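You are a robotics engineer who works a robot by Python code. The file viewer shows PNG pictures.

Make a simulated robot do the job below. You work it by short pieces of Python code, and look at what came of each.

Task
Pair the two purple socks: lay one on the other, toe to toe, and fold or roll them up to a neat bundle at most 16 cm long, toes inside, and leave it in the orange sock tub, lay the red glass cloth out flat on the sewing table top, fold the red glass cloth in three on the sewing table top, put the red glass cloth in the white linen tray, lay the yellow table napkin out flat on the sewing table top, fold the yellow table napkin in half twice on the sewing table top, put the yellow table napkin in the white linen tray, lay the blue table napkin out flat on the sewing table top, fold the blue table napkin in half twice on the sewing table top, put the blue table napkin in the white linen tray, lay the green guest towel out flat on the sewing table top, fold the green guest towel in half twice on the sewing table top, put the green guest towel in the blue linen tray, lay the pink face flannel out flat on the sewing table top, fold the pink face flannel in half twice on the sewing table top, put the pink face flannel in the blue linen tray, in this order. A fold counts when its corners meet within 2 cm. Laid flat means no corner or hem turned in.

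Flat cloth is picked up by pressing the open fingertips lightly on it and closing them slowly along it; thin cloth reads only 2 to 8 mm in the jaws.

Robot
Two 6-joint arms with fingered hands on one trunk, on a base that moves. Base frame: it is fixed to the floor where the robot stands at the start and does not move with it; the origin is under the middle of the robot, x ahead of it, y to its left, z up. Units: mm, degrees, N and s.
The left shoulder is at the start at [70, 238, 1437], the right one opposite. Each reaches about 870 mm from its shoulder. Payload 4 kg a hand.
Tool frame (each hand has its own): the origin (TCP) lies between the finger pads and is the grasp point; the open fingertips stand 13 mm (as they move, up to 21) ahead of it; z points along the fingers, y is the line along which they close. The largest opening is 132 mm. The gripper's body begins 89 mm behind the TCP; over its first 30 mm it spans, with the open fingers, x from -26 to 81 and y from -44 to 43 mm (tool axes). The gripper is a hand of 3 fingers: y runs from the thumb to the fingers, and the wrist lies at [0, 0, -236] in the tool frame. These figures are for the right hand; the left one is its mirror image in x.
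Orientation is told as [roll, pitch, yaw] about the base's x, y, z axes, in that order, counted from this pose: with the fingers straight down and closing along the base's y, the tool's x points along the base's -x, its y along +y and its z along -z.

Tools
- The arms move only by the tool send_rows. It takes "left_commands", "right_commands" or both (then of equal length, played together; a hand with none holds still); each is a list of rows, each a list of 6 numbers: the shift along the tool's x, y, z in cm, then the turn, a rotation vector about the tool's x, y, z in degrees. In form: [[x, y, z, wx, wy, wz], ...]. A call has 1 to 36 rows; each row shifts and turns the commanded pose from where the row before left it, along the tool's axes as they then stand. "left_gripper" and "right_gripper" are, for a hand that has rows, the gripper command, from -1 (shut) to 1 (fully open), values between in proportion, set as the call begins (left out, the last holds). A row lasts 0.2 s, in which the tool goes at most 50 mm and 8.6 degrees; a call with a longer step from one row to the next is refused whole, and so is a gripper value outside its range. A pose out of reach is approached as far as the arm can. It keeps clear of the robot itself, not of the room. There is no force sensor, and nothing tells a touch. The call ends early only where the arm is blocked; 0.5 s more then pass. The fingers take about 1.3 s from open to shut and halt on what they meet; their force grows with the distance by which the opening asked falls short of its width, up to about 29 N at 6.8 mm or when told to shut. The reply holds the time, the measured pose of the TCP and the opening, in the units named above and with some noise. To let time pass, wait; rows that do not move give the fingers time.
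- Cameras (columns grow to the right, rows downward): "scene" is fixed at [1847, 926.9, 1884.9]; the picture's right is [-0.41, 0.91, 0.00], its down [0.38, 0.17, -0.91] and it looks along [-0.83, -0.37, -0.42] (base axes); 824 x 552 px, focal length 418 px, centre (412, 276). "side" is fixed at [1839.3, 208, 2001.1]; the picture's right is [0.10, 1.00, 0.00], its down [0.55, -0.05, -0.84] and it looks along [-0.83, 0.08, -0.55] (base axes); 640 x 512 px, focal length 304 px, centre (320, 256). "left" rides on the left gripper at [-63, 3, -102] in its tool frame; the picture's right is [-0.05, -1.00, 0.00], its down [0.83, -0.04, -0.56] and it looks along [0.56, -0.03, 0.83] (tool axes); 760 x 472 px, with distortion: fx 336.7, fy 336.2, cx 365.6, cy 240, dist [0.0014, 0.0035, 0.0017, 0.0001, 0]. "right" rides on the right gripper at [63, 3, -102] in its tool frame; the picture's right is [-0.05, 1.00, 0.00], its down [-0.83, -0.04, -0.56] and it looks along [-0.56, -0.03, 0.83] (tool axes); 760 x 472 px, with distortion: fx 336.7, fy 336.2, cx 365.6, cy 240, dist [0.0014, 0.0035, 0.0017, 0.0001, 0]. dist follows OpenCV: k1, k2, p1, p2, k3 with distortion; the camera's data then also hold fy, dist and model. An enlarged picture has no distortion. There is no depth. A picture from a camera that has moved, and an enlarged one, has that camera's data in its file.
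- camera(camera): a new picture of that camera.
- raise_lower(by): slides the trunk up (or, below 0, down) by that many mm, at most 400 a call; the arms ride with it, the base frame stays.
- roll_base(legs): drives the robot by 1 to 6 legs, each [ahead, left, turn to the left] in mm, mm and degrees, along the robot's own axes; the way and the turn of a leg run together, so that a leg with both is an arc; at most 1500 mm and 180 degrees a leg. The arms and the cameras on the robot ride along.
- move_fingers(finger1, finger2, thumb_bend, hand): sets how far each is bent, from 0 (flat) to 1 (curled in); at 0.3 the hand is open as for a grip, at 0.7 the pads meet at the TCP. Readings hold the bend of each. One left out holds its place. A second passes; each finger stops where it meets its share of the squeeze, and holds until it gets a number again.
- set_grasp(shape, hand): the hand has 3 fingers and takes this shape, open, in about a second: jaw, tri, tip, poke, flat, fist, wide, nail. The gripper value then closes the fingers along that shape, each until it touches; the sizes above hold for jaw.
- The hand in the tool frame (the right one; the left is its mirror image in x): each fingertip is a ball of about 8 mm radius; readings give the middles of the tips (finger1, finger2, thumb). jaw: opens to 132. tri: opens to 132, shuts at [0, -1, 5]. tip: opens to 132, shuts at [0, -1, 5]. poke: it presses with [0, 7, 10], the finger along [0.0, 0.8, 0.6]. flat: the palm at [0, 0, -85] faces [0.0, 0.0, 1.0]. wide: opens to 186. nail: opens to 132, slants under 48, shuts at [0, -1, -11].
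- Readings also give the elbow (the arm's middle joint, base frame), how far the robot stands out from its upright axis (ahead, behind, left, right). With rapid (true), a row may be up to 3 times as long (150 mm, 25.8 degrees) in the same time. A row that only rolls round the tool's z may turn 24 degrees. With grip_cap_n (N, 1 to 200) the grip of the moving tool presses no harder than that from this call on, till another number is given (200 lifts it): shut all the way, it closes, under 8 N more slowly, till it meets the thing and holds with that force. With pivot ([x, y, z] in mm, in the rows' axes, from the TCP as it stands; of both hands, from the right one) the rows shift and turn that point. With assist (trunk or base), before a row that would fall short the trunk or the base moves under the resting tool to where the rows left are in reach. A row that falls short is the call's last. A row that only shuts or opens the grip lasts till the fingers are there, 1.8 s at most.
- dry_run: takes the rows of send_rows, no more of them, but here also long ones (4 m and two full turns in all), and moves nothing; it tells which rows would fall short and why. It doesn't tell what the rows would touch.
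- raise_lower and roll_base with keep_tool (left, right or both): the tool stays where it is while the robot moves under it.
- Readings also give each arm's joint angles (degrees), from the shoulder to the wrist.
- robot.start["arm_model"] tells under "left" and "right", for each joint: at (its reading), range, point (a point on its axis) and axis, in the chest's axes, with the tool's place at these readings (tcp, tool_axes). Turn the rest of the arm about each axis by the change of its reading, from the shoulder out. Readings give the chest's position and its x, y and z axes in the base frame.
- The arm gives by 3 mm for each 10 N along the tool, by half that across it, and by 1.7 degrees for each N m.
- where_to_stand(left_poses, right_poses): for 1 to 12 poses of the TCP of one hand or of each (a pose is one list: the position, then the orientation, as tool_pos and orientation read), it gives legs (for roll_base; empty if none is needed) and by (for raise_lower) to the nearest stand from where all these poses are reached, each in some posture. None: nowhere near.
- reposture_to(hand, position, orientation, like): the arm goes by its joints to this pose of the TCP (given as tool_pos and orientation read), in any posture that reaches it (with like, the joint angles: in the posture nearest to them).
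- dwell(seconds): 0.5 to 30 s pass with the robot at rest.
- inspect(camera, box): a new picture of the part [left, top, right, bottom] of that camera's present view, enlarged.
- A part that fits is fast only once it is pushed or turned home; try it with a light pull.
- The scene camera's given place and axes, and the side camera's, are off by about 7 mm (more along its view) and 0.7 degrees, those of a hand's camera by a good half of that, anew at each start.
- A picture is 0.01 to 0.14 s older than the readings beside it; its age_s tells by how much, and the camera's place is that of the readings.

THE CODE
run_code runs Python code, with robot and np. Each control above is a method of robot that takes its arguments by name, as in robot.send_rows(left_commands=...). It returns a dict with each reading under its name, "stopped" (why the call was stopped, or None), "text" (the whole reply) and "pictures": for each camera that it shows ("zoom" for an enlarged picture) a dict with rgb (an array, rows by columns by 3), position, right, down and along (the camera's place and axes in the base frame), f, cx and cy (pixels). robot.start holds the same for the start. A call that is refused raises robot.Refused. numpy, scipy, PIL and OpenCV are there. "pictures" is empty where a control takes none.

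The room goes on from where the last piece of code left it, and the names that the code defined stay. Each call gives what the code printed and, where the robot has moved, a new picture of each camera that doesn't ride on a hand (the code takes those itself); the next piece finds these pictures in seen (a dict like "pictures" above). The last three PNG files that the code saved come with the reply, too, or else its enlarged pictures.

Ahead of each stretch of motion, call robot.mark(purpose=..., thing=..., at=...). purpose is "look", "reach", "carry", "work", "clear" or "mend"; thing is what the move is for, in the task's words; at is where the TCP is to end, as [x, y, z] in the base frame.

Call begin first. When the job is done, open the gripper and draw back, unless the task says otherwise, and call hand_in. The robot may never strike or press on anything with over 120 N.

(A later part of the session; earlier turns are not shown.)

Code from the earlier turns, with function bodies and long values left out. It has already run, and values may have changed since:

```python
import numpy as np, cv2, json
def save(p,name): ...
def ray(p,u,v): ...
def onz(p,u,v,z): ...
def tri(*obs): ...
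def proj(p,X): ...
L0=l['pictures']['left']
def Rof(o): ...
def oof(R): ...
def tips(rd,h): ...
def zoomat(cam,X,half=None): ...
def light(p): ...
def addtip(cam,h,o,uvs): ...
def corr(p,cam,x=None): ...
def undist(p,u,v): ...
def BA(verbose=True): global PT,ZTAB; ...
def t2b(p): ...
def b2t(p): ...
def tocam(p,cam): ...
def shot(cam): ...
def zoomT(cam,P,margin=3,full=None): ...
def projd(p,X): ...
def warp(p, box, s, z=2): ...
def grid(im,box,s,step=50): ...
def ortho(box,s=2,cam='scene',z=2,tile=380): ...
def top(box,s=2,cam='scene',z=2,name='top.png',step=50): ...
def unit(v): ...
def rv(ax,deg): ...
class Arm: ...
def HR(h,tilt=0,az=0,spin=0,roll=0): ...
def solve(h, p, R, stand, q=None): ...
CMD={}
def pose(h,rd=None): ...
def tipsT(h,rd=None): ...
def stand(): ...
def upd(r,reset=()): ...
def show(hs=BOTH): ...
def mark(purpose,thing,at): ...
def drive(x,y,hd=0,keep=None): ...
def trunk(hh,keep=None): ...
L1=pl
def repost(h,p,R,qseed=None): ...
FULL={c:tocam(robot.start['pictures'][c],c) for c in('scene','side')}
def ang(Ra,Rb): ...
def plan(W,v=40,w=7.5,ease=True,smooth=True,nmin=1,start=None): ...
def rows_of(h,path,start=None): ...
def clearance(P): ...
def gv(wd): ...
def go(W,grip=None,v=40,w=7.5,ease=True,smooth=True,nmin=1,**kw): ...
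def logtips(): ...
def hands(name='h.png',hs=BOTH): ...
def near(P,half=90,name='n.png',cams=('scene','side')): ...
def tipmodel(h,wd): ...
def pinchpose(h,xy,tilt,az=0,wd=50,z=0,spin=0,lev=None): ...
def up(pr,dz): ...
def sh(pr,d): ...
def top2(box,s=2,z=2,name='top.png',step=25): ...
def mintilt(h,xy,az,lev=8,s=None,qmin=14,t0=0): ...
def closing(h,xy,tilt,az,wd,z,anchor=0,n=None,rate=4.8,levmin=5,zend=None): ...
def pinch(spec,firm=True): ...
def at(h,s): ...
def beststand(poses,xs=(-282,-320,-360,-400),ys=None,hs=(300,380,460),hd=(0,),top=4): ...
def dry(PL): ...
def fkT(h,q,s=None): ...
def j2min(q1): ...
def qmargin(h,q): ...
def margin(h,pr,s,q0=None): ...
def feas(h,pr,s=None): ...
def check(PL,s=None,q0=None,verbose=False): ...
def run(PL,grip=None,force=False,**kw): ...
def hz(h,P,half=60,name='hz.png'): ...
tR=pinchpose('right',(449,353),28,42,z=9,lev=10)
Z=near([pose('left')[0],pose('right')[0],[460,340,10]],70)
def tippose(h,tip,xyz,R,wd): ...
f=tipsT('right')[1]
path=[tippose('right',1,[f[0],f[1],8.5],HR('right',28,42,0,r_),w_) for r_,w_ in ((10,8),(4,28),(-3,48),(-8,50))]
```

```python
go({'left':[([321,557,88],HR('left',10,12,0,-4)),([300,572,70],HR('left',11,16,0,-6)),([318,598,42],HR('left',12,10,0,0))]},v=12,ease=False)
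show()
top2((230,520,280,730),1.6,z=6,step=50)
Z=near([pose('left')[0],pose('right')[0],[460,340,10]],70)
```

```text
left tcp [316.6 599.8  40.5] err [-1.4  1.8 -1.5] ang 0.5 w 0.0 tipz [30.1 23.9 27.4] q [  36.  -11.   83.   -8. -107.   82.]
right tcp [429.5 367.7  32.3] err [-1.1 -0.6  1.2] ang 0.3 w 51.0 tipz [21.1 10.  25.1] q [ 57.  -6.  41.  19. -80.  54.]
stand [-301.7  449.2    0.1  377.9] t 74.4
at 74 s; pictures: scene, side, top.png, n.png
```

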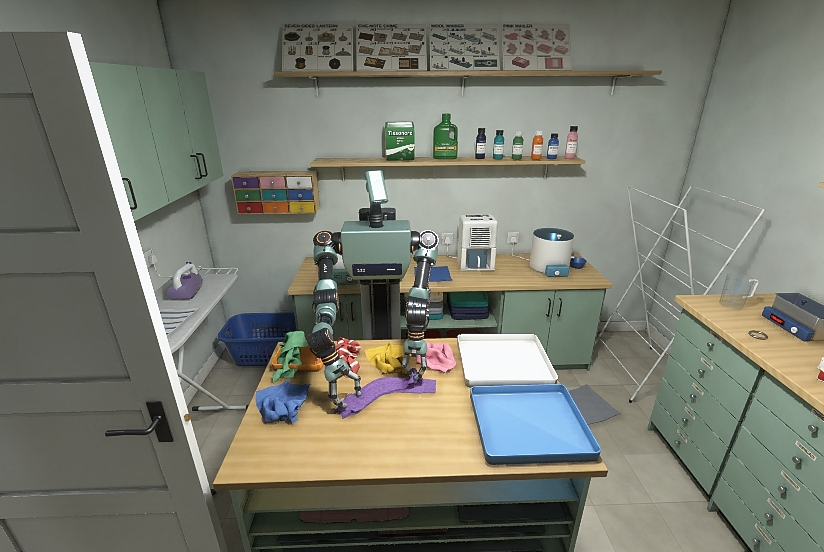

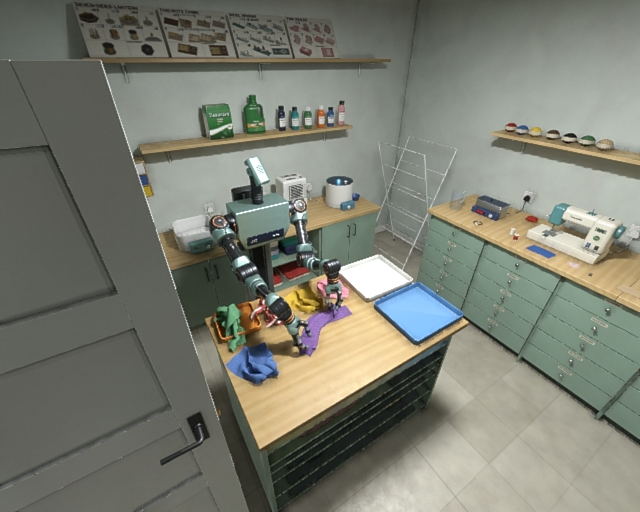

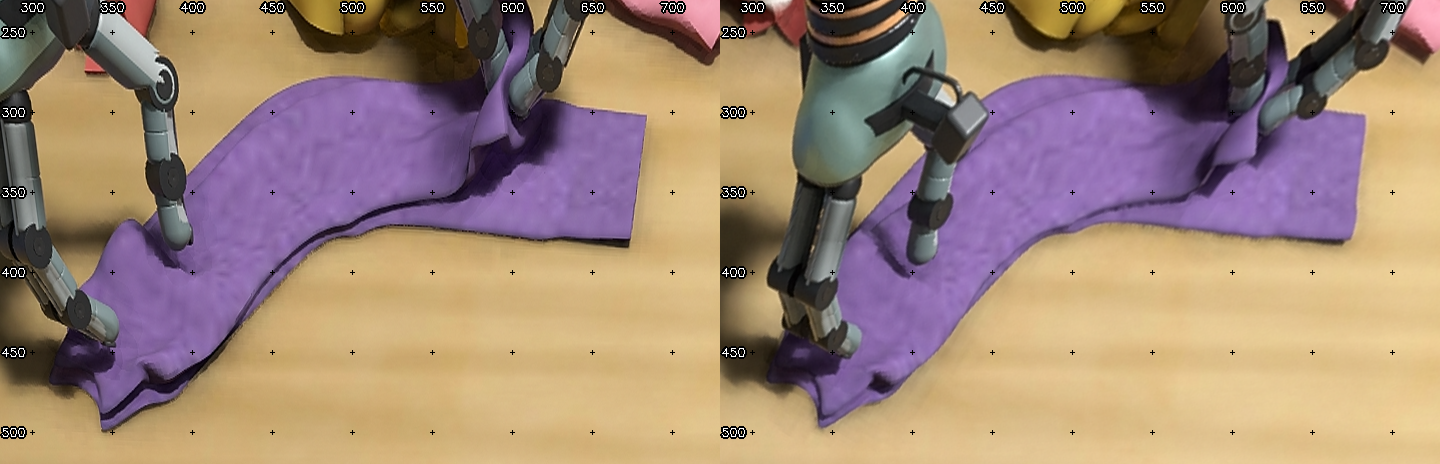

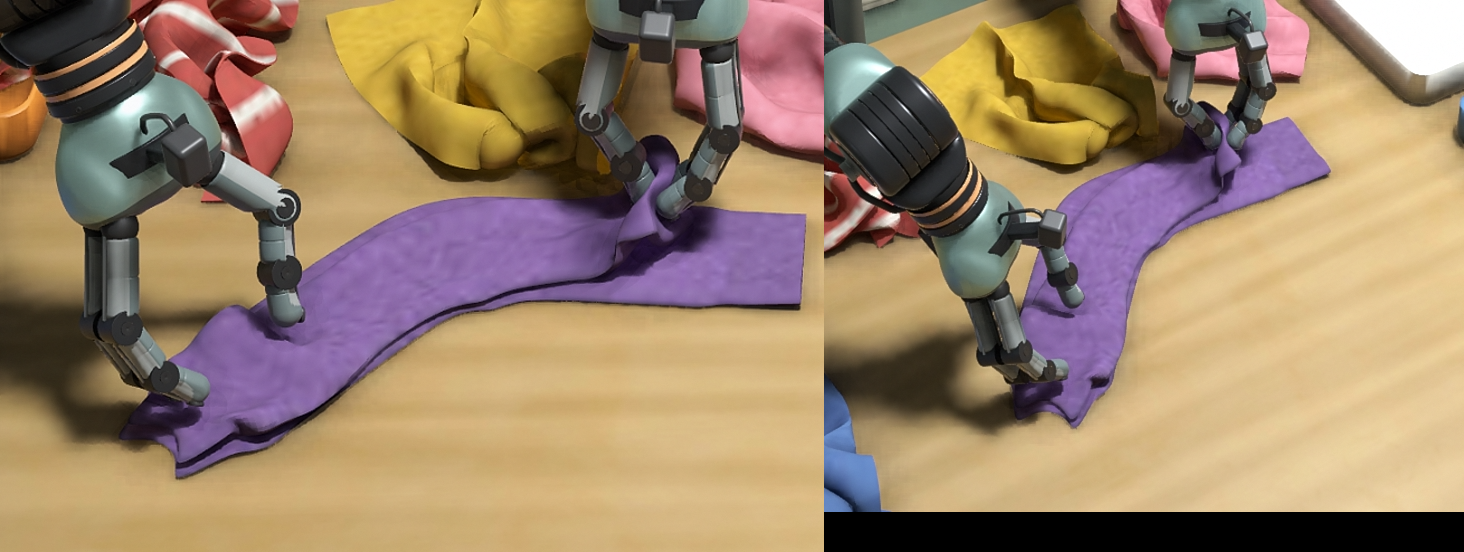

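```python
def opening(h,xy,tilt,az,wd,z,anchor=1,rate=20):
    n=int(np.ceil(wd/rate));out=[]
    R=HR(h,tilt,az);yv=R[:2,1]/np.linalg.norm(R[:2,1])
    for i in range(n):
        wi=min(rate*(i+1),wd)
        out.append(pinchpose(h,np.array(xy,float)+anchor*yv*wi/2,tilt,az,z=z,lev=wi))
    return out
def spread(h,xy,tilt,az,wd,z,anchor=1,step=20):
    for i,pr in enumerate(opening(h,xy,tilt,az,wd,z,anchor,step)):
        run({h:[pr]},grip={h:min(step*(i+1),wd)})
g=pinchpose('left',(331,609),10,9,z=7.5,lev=10)
go({'left':[sh(g,(-3,2,10)),g]},v=9)
show(('left',));HP=hands(hs=('left',),name='h0.png')
run({'left':opening('left',(331,609),10,9,56,7.0)},grip={'left':56})
show(('left',));HP=hands(hs=('left',))
Z=near([pose('left')[0]],55)
```

```text
left tcp [328.2 610.4  21.9] err [-2.   1.3  0.8] ang 0.4 w 0.0 tipz [11.9  6.2  7.7] q [  38.  -13.   75.  -16. -103.   82.]
stand [-302.5  450.7    0.1  378.2] t 75.8
left tcp [333.2 637.2  19.5] err [-1.5  0.1 -1.1] ang 0.4 w 65.7 tipz [10.   5.9  8. ] q [  39.   -7.   75.   -7. -104.   82.]
stand [-301.9  449.6    0.1  379.6] t 76.9
at 78 s; pictures: scene, side, h0.png, h.png, n.png
```

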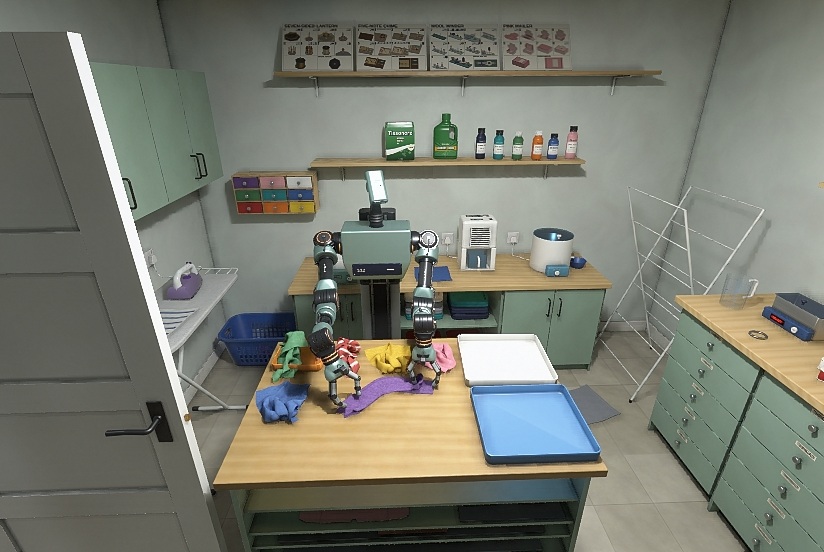

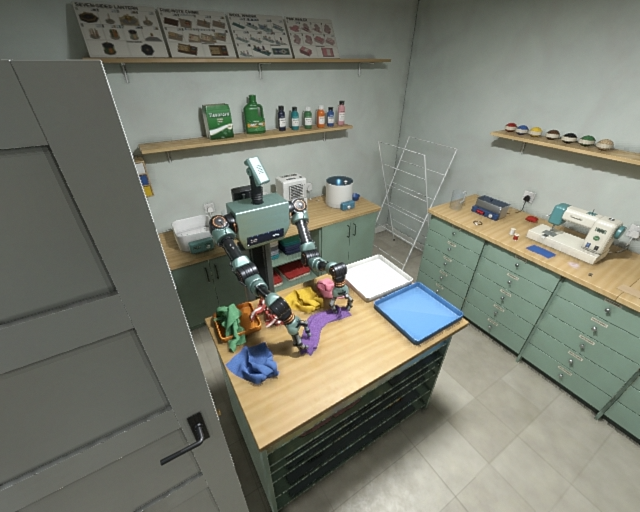

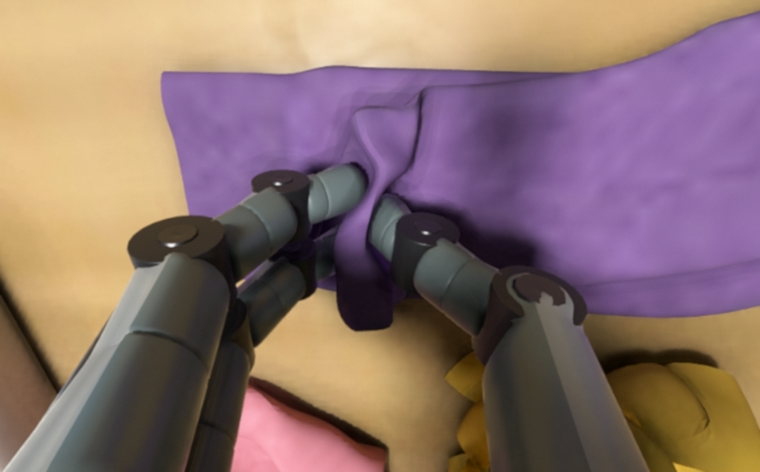

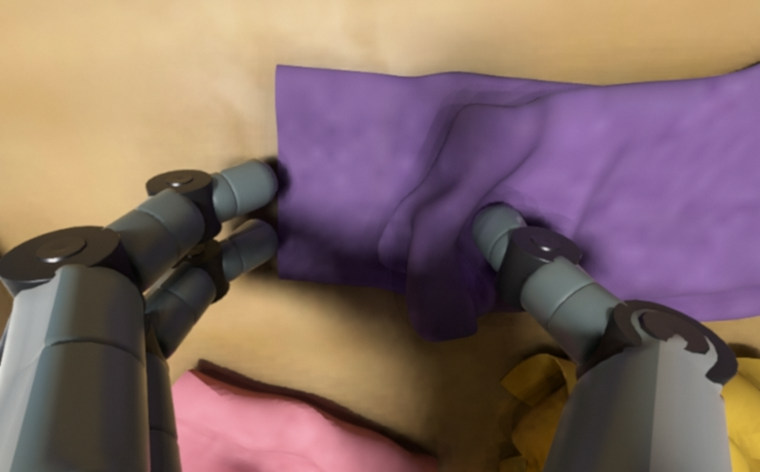

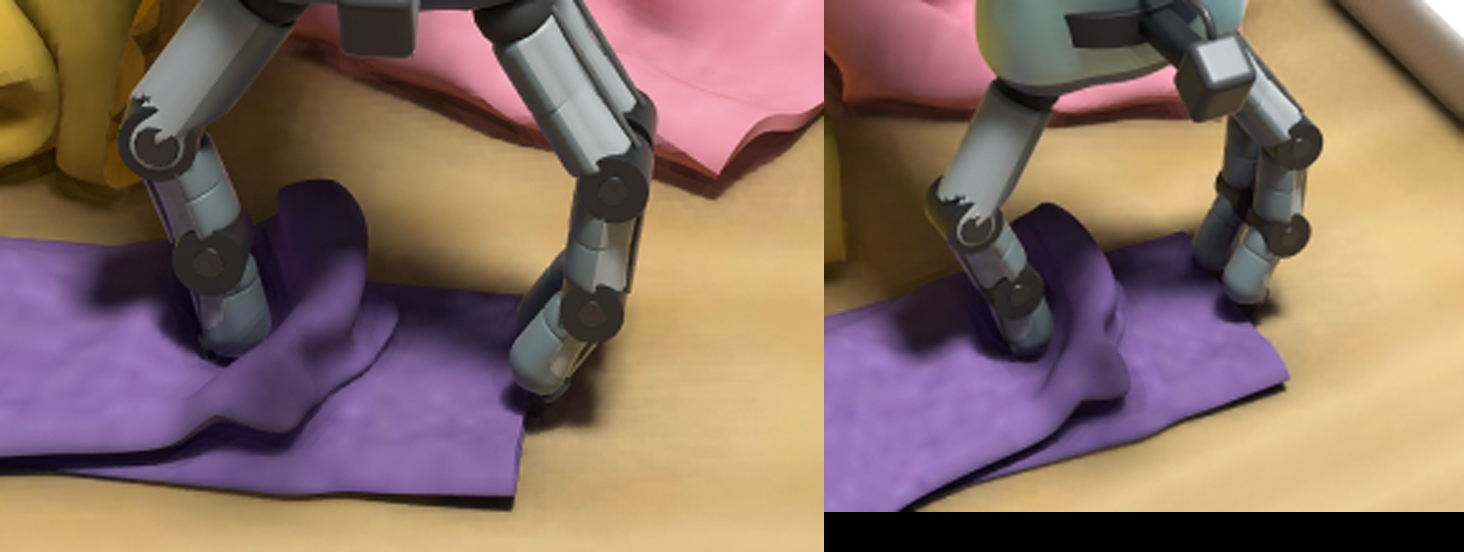

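```python
zl=hz('left',[330,615,15],45)
Z=near([[335,615,15]],28)
top2((260,400,540,700),4,z=7,step=25)
```

```text
at 78 s; pictures: hz.png, n.png, top.png
```

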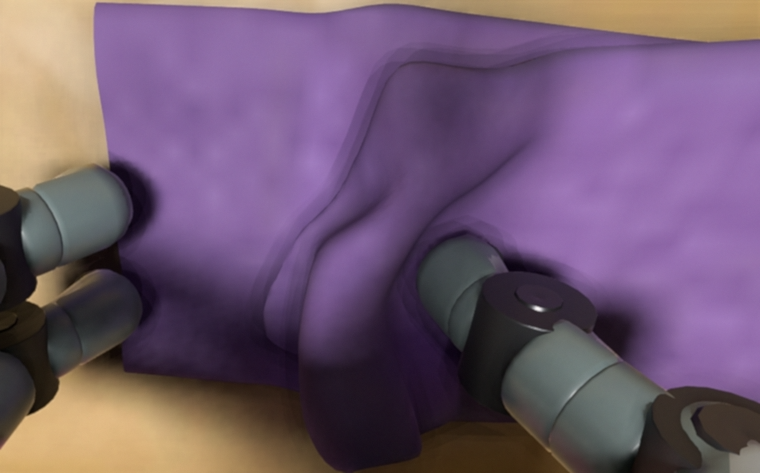

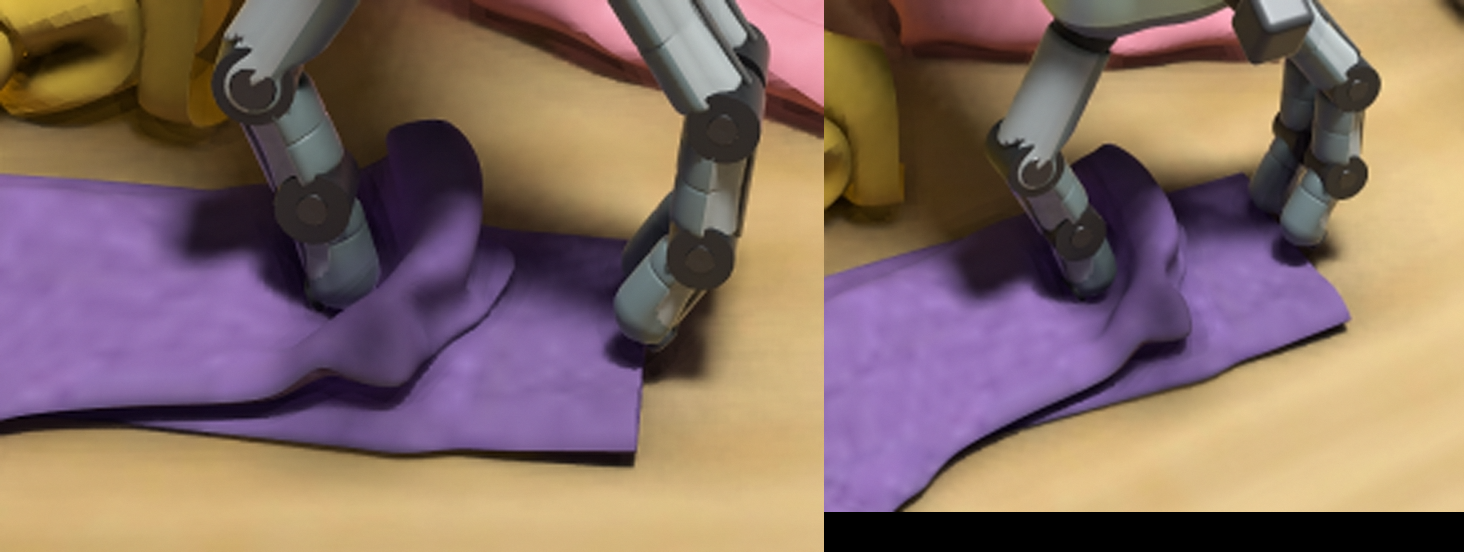

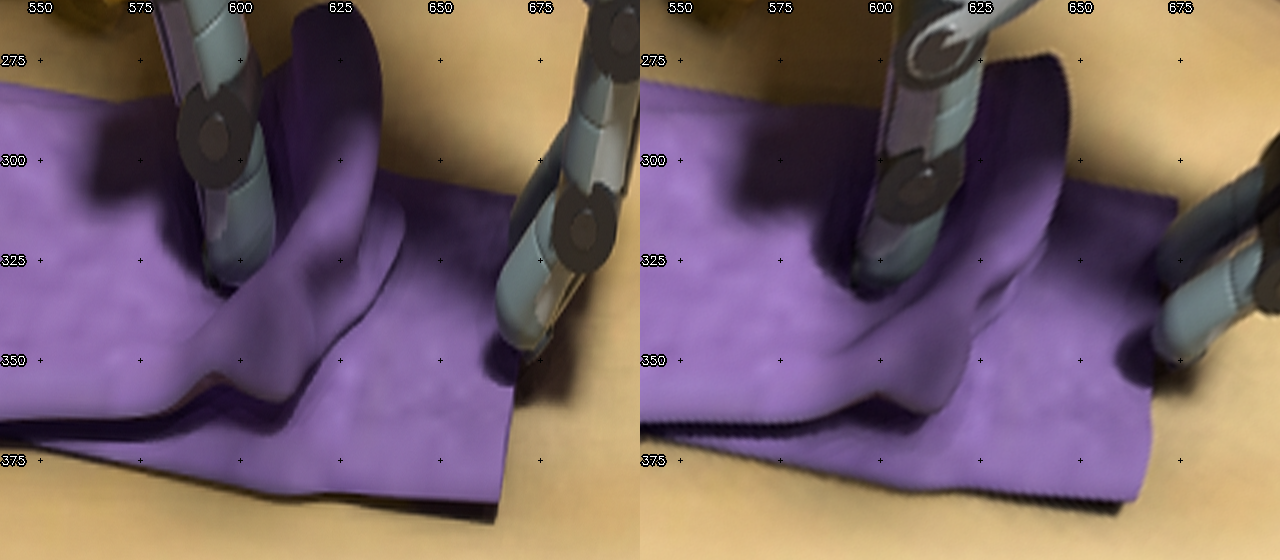

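```python
print(tri((Z['scene'],420,122),(Z['side'],281,147),(zl,362,466)))
print(tri((Z['scene'],440,255),(Z['side'],335,232),(zl,345,300)))
sL=dict(xy=(311,622),tilt=8,az=5,wd=34,z=15)
gL=at('left',sL);print(feas('left',gL),feas('left',closing('left',**sL)[-1]))
```

```text
(array([302.2, 621.2,  38.1]), [1.9, 0.3, 1.7])
(array([329.9, 623.4,  21.2]), [1.0, 1.3, 1.2])
(0.0, 5, 96, [38, -10, 78, -12, -108, 86]) (0.0, 2, 97, [38, -13, 78, -18, -107, 85])
at 78 s; pictures: none, as the robot has not moved
```

```python
sL['z']=16;gL=at('left',sL)
mark('mend','purple socks',gL[0])
go({'left':[sh(CMD['left'],(-2,-3,11)),gL]},v=9,grip={'left':34})
pinch({'left':sL})
logtips()
go({'left':[([316,612,60],HR('left',9,6,0,2)),([322,596,88],HR('left',12,8,0,2))]},v=12)
show(('left',))
Z=near([[330,600,50]],60);HP=hands(hs=('left',))
```

```text
left 0.1 [[-12.9, 6.7, 5.4], [12.2, 5.0, 6.0], [-0.2, -8.0, 5.1]] [0.7, 0.71, 0.7]
right 51.0 [[12.4, 32.9, 5.1], [-11.6, 32.6, 5.2], [0.5, -33.5, 4.5]] [0.55, 0.55, 0.54]
left tcp [320.2 598.1  86.4] err [-1.8  2.1 -1.6] ang 0.2 w 0.1 tipz [76.  70.2 73.2] q [  41.  -13.   84.  -13. -113.   84.]
stand [-301.8  449.1    0.1  379.6] t 84.2
at 85 s; pictures: scene, side, n.png, h.png
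```

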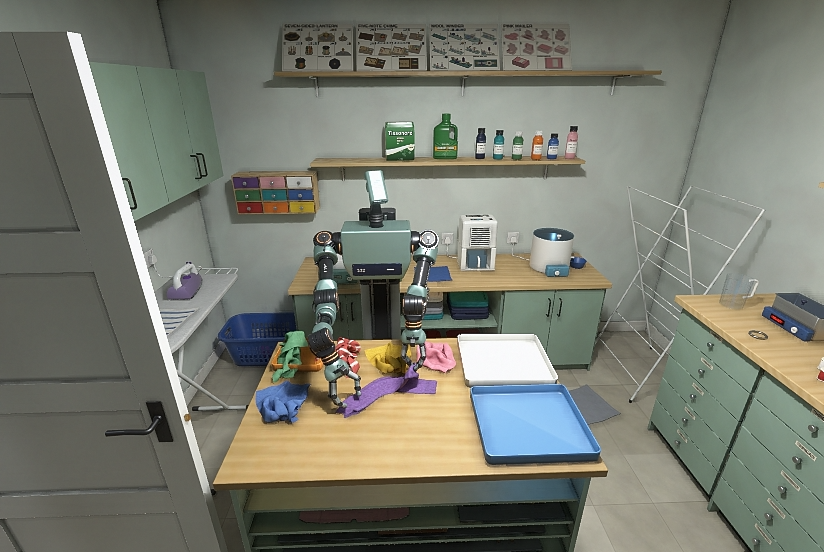

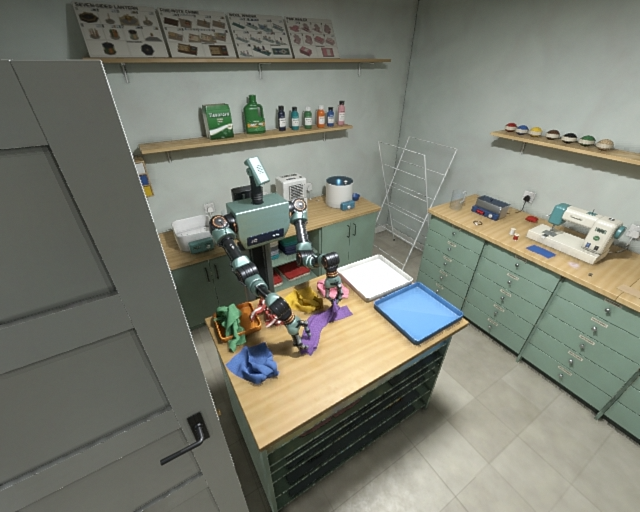

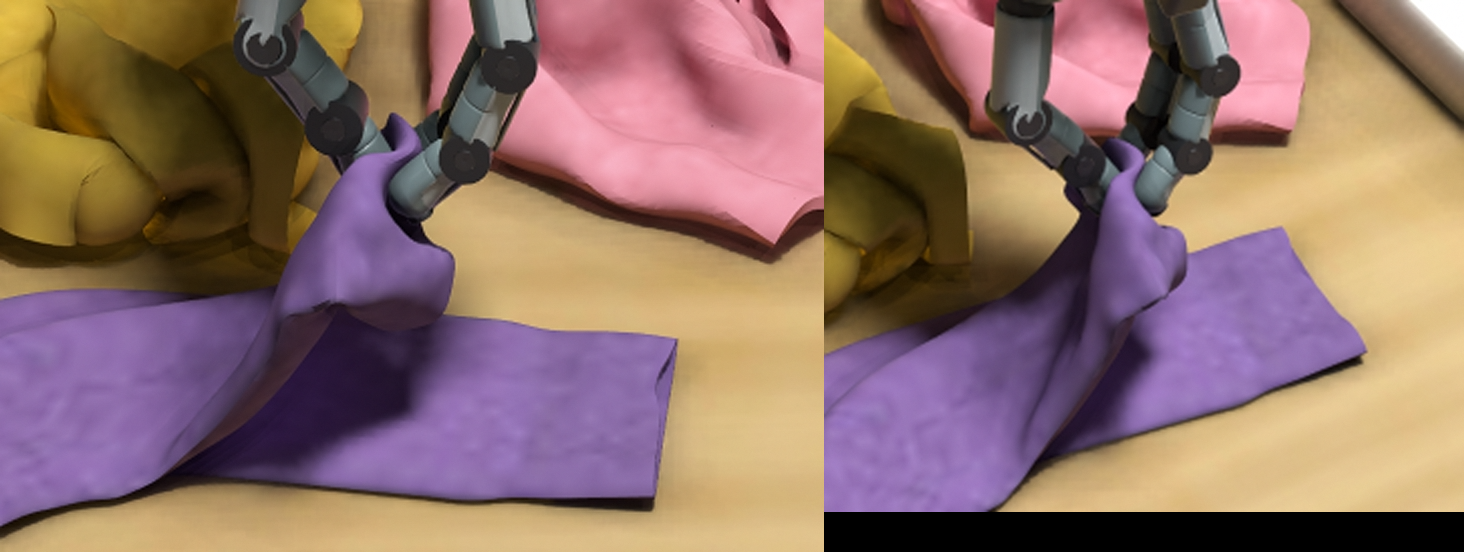

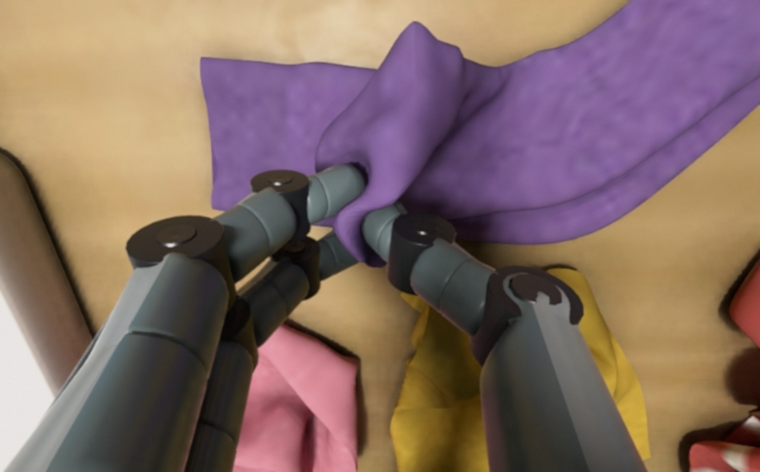

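```python
Z=near([[345,600,70]],30)
p=shot('right');save(p,'r.png')
zl=hz('left',[345,600,70],40)
```

```text
at 89 s; pictures: n.png, r.png, hz.png
```

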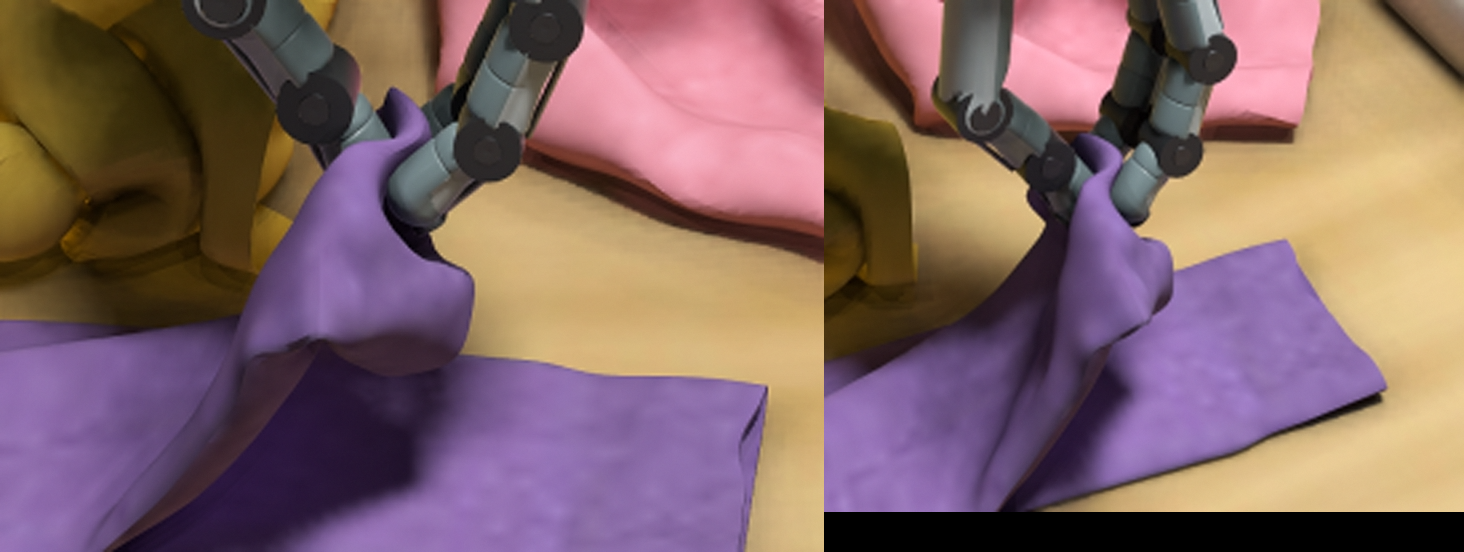

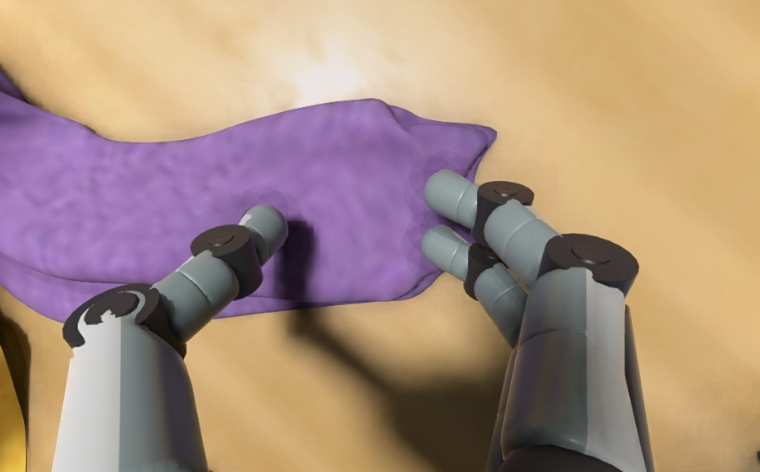

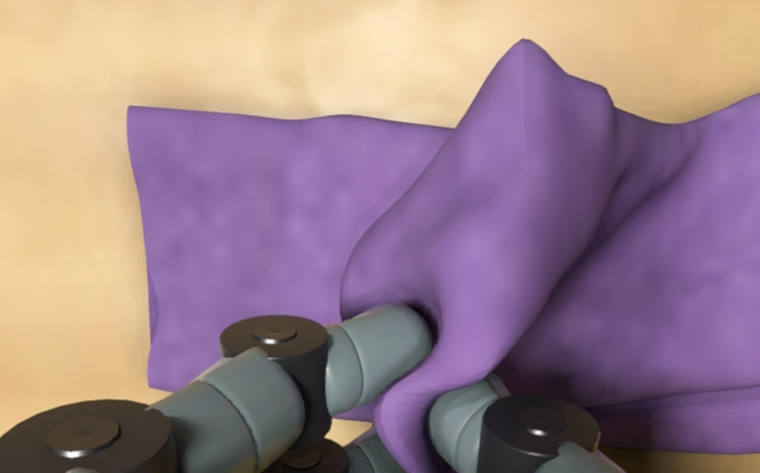

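```python
mark('mend','purple socks',[325,490,50])
go({'left':[([325,555,98],HR('left',12,14,0,-8)),([325,505,75],HR('left',12,20,0,-20)),([328,478,45],HR('left',12,22,0,-26))]},v=18,w=6)
show(('left',))
Z=near([[330,520,30]],60,'n0.png')
go({'left':[sh(CMD['left'],(0,-4,3)),([325,500,120],HR('left',14,22,0,-20))]},grip={'left':40},v=[2,25])
Z=near([[330,520,20]],55);HP=hands(hs=('left',))
```

```text
left tcp [326.8 479.   45.3] err [-1.2  1.   0.3] ang 0.3 w 0.1 tipz [31.9 27.8 36.4] q [  46.  -11.   63.   20. -102.   84.]
stand [-301.4  449.3    0.1  379.6] t 91.8
at 94 s; pictures: scene, side, n0.png, n.png, h.png
```

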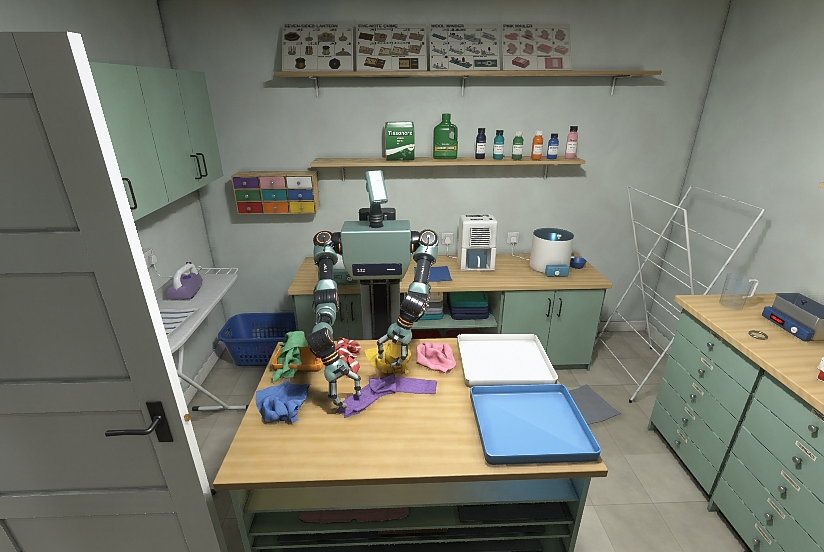

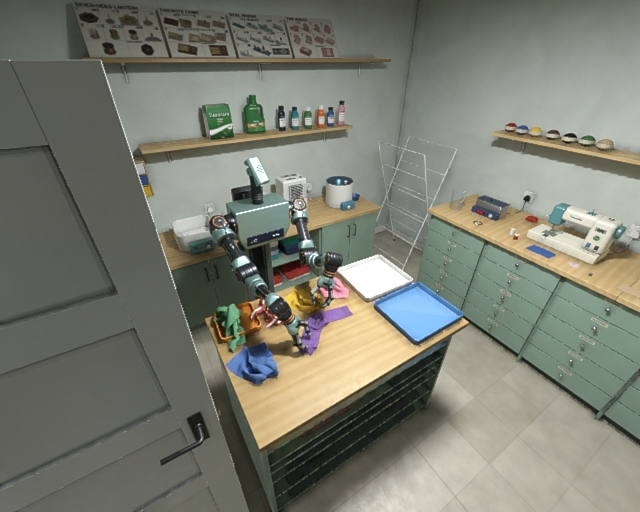

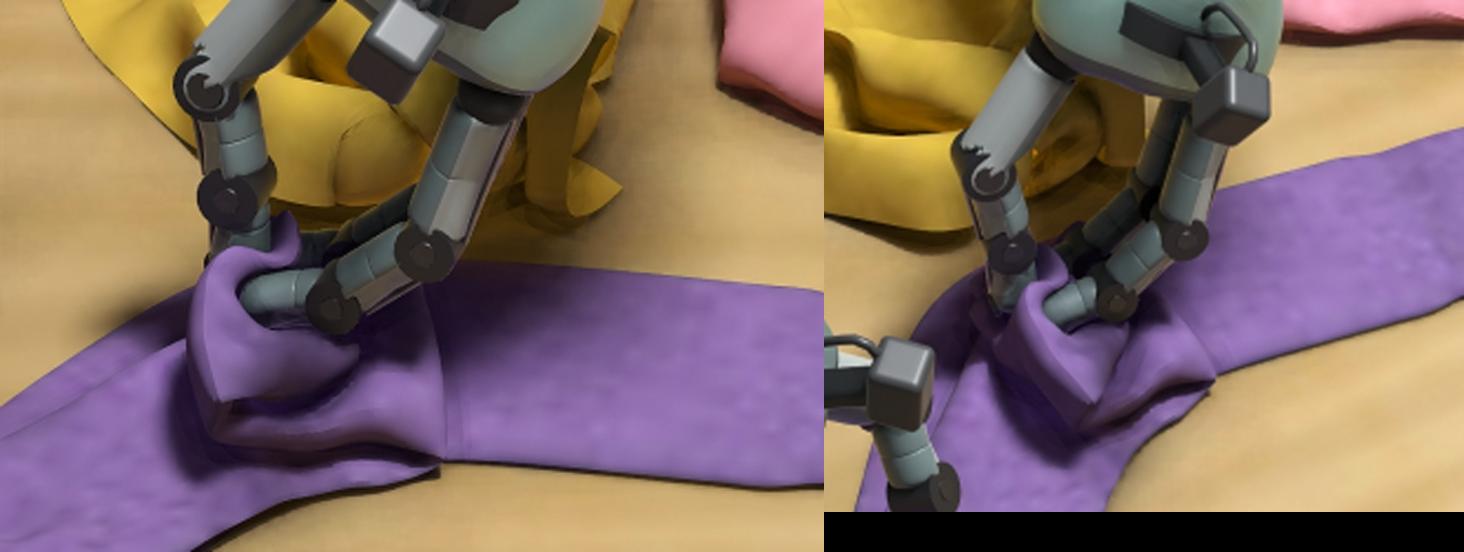

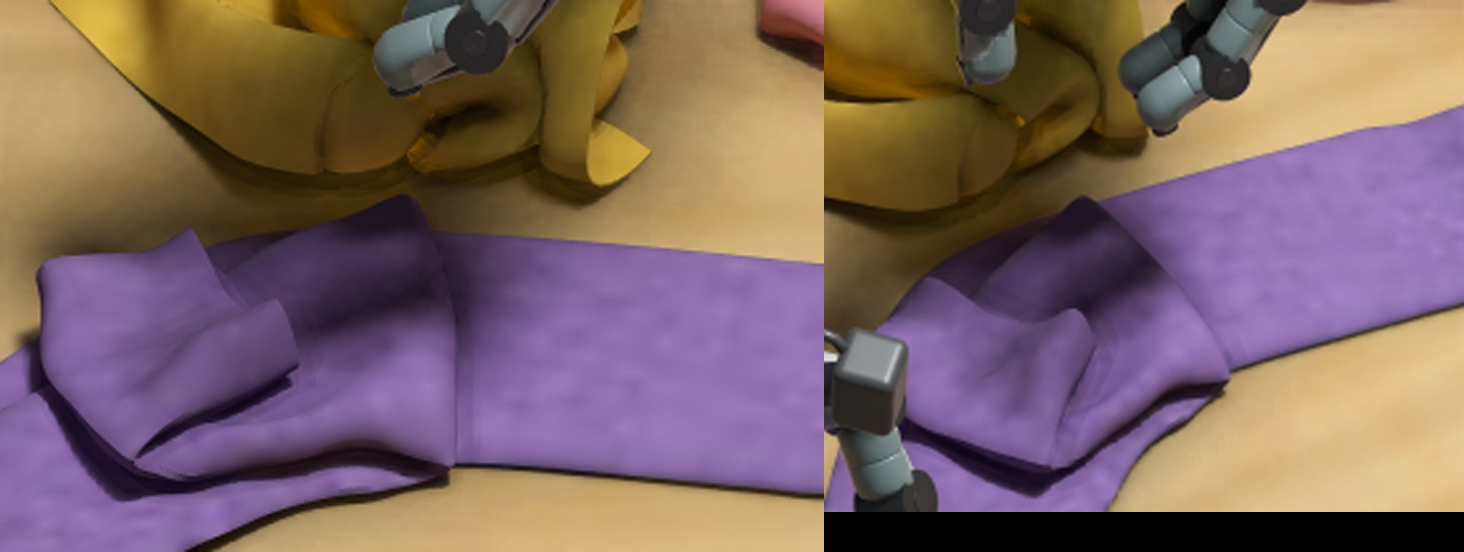

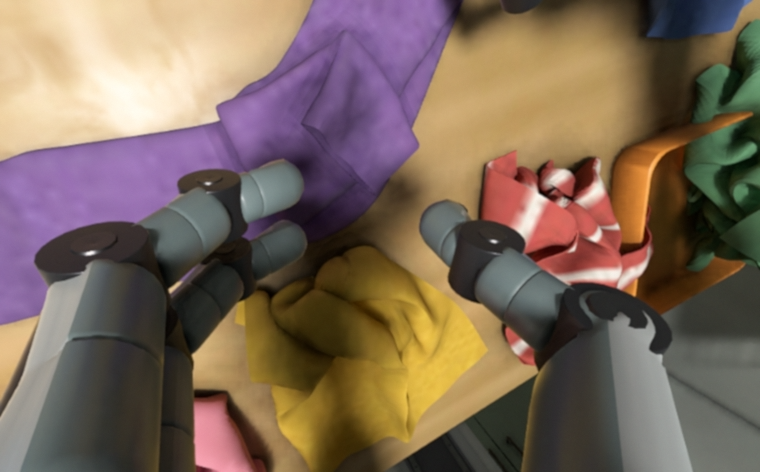

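```python
print('near corner',tri((Z['scene'],190,230),(HP['left'],373,193)))
print('bump',tri((Z['scene'],277,299),(Z['side'],253,310)))
print('far',tri((Z['scene'],298,365),(Z['side'],271,345),(HP['left'],303,122)))
print('kink',tri((Z['scene'],137,459),(Z['side'],230,466),(HP['left'],346,32)))
zl=hz('left',[330,490,20],50)
Z=near([[330,490,20]],25)
```

```text
near corner (array([296.5, 462.9,  23.1]), [0.4, 0.4])
bump (array([345.9, 486. ,  39.4]), [0.3, 0.3])
far (array([351.3, 490.1,  24.8]), [1.2, 1.0, 0.8])
kink (array([386.1, 451.9,  24.8]), [0.9, 0.9, 1.5])
at 94 s; pictures: hz.png, n.png
```

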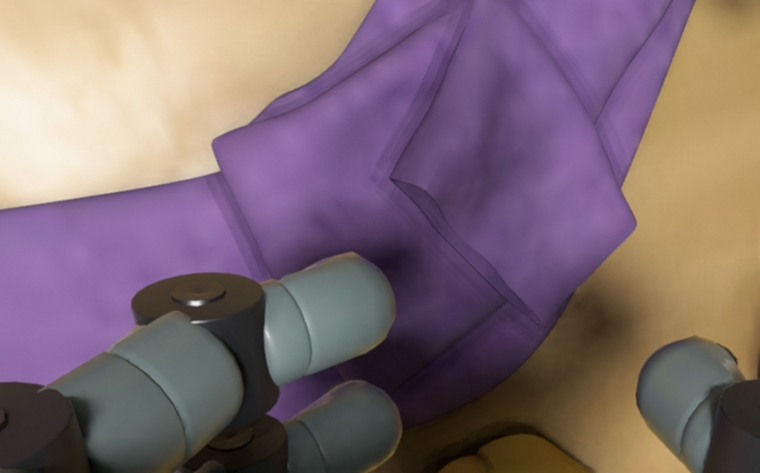

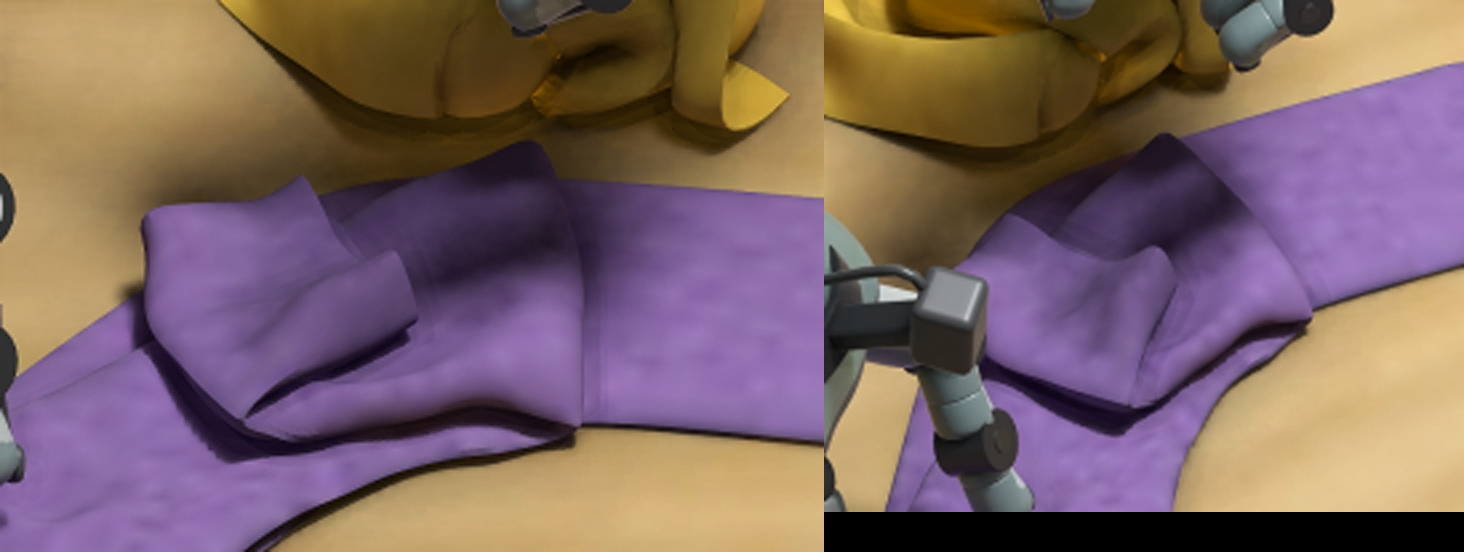

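```python
sL=dict(xy=(338,473),tilt=22,az=66,wd=36,z=21)
gL=at('left',sL);print(feas('left',gL),feas('left',closing('left',**sL)[-1]))
tL=pinchpose('left',(357,655),8,92,z=9,lev=10);print(feas('left',tL))
```

```text
(0.0, -3, 109, [39, -18, 72, 1, -95, 33]) (0.0, -8, 101, [33, -22, 79, -7, -91, 28])
(0.0, 13, 137, [49, 0, 58, 9, -102, -1])
at 94 s; pictures: none, as the robot has not moved
```

```python
sL=dict(xy=(338,473),tilt=18,az=66,wd=36,z=21)
gL=at('left',sL)
for s in ((-302,400,0,379),(-310,385,0,379),(-325,390,0,379)):
    print(s,feas('left',gL,s),feas('left',closing('left',**sL)[-1],s),feas('left',tL,s),feas('right',CMD['right'],s))
```

```text
(-302, 400, 0, 379) (0.0, 2, 107, [40, -14, 73, 2, -100, 31]) (0.0, -2, 96, [36, -16, 79, -4, -96, 28]) (0.0, 13, 139, [49, 6, 57, 13, -102, -4]) (0.0, 10, 183, [61, -11, 30, 17, -73, 56])
(-310, 385, 0, 379) (0.0, 5, 110, [41, -11, 71, 4, -99, 31]) (0.0, 1, 98, [37, -14, 78, -1, -96, 28]) (0.0, 15, 150, [51, 7, 53, 13, -100, -5]) (0.9, -1, 183, [72, -11, 9, 19, -62, 54])
(-325, 390, 0, 379) (0.0, 6, 124, [45, -11, 65, 5, -97, 31]) (0.0, 2, 109, [40, -14, 73, -1, -94, 29]) (0.0, 19, 170, [56, 6, 45, 12, -96, -6]) (17.6, -8, 186, [76, -10, 2, 20, -59, 53])
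at 94 s; pictures: none, as the robot has not moved
```

```python
PS=[('left',gL),('left',closing('left',**sL)[-1]),('left',tL)]
for az,t in ((0,24),(-15,26),(-30,28),(15,24)):
    toe=[('left',pinchpose('left',(462,340),t,az,z=0,lev=l)) for l in (45,8)]
    end=[('left',([343,640,35],HR('left',25,0,0,-35)))]
    print(az,t,beststand(toe+end+PS,xs=(-283,-310),ys=range(180,400,30),hs=(300,380),hd=(0,),top=2),
      beststand(toe+end+PS,xs=(-312,),ys=range(240,460,30),hs=(300,380),hd=(-15,-25),top=2))
```

```text
0 24 [(11.9, -283, 180, 0, 380), (8.1, -283, 210, 0, 380)] [(16.6, -312, 240, -15, 380), (14.6, -312, 270, -15, 380)]
-15 26 [(11.3, -283, 180, 0, 380), (3.6, -283, 210, 0, 380)] [(16.6, -312, 240, -15, 380), (14.6, -312, 270, -15, 380)]
-30 28 [(1.7, -283, 180, 0, 300), (-6.7, -283, 210, 0, 300)] [(6.7, -312, 240, -15, 300), (5.4, -312, 240, -15, 380)]
15 24 [(11.9, -283, 180, 0, 380), (9.9, -283, 210, 0, 380)] [(16.6, -312, 240, -15, 380), (14.6, -312, 270, -15, 380)]
at 94 s; pictures: none, as the robot has not moved
```

```python
za=tocam(robot.inspect(camera='scene',box=[180,280,380,420])['pictures']['zoom'],'scene');save(za,'a.png')
for z in (-849,-650,-550):
    print(z,onz(FULL['scene'],296,315,z),onz(FULL['scene'],218,338,z),onz(FULL['scene'],238,366,z),onz(FULL['scene'],585,368,z))
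L1T=tocam(L1,'left');L0T=tocam(L0,'left')
print([onz(L1T,718,355,z) for z in(-849,-600)],[onz(L0T,686,210,z) for z in(-849,-600)],tri((L1T,716,352),(L0T,686,209)))
```

```text
-849 [-1768.7  -392.5  -849. ] [-1407.3  -958.1  -849. ] [-1009.9  -660.9  -849. ] [-873.6 1910.5 -849. ]
-650 [-1411.9  -293.9  -650. ] [-1088.6  -799.8  -650. ] [-733.1 -533.9 -650. ] [-611.2 1766.2 -650. ]
-550 [-1232.6  -244.3  -550. ] [-928.5 -720.3 -550. ] [-594.1 -470.2 -550. ] [-479.3 1693.7 -550. ]
[array([-1311.6, -1166.1,  -849. ]), array([-1011.7,  -747.5,  -600. ])] [array([-1020.4,  -297.9,  -849. ]), array([-792.1, -104.9, -600. ])] (array([-158. ,  435.1,   97.9]), [5.4, 5.4])
at 94 s; pictures: a.png
```

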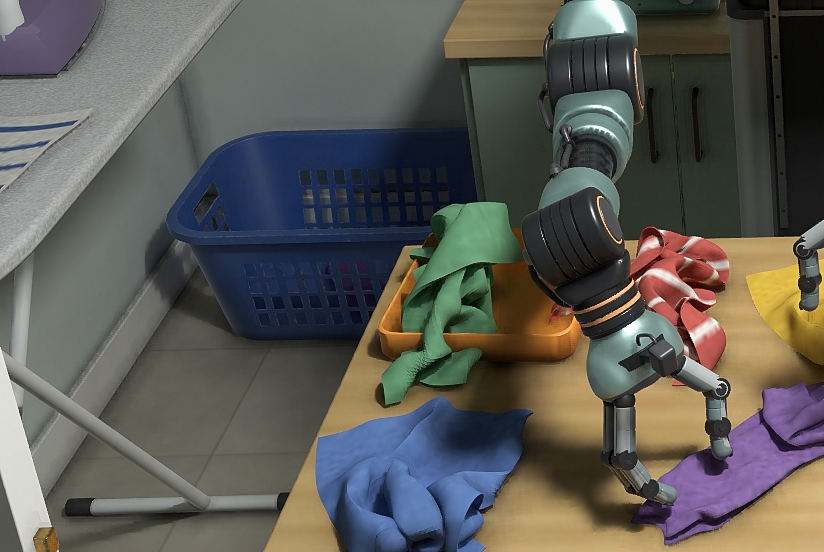

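```python
mark('clear','purple socks',[330,320,190])
go({'right':[up(CMD['right'],25),([345,320,190],HR('right',22,20,0,-4))],'left':[up(CMD['left'],0),(gL[0]+[0,8,55],HR('left',20,60,0,-12))]},v=[14,40],grip={'left':36})
mark('reach','purple socks',gL[0])
drive(-314,255,-15,keep='left');show()
Z=near([[330,490,20]],45)
```

```text
right rows 8 ikerr 4.6 clear 146 maxdq 10 min|q5| 79 margins [112.   9.  28. 144.   0.  93.] q [  50.  -10.   86.    3. -115.   79.]
Traceback (most recent call last):
  File "code57", line 3, in <module>
    go({'right':[up(CMD['right'],25),([345,320,190],HR('right',22,20,0,-4))],'left':[up(CMD['left'],0),(gL[0]+[0,8,55],HR('left',20,60,0,-12))]},v=[14,40],grip={'left':36})
    ~~^^^^^^^^^^^^^^^^^^^^^^^^^^^^^^^^^^^^^^^^^^^^^^^^^^^^^^^^^^^^^^^^^^^^^^^^^^^^^^^^^^^^^^^^^^^^^^^^^^^^^^^^^^^^^^^^^^^^^^^^^^^^^^^^^^^^^^^^^^^^^^^^^^^^^^^^^^^^^^^^^^^^^^
  File "code15", line 71, in go
    def go(W,grip=None,v=40,w=7.5,ease=True,smooth=True,nmin=1,**kw): return run(plan(W,v,w,ease,smooth,nmin),grip,**kw)
                                                                             ~~~^^^^^^^^^^^^^^^^^^^^^^^^^^^^^^^^^^^^^^^^
  File "code33", line 30, in run
    assert ok,'path fails my check'
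           ^^
AssertionError: path fails my check
at 94 s; pictures: none, as the robot has not moved
```

```python
mark('clear','purple socks',[360,320,190])
go({'right':[up(CMD['right'],25),([360,320,190],HR('right',36,15,0,-2))],'left':[up(CMD['left'],0),(gL[0]+[0,8,55],HR('left',22,60,0,-14))]},v=[14,40],grip={'left':36})
mark('reach','purple socks',gL[0])
drive(-314,255,-15,keep='left');show()
Z=near([[330,490,20]],45)
```

```text
left tcp [335.2 487.7  86.3] err [0. 0. 0.] ang 0.0 w 35.3 tipz [72.1 63.3 81.5] q [  37.   36.   75.   59. -110.   49.]
right tcp [292.5 -39.4 190. ] err [0. 0. 0.] ang 0.0 w 50.9 tipz [184.  169.8 179.8] q [  42.  -12.   98.   -2. -104.   80.]
stand [-311.2  256.7  -15.1  377.3] t 101.2
at 101 s; pictures: scene, side, n.png
```

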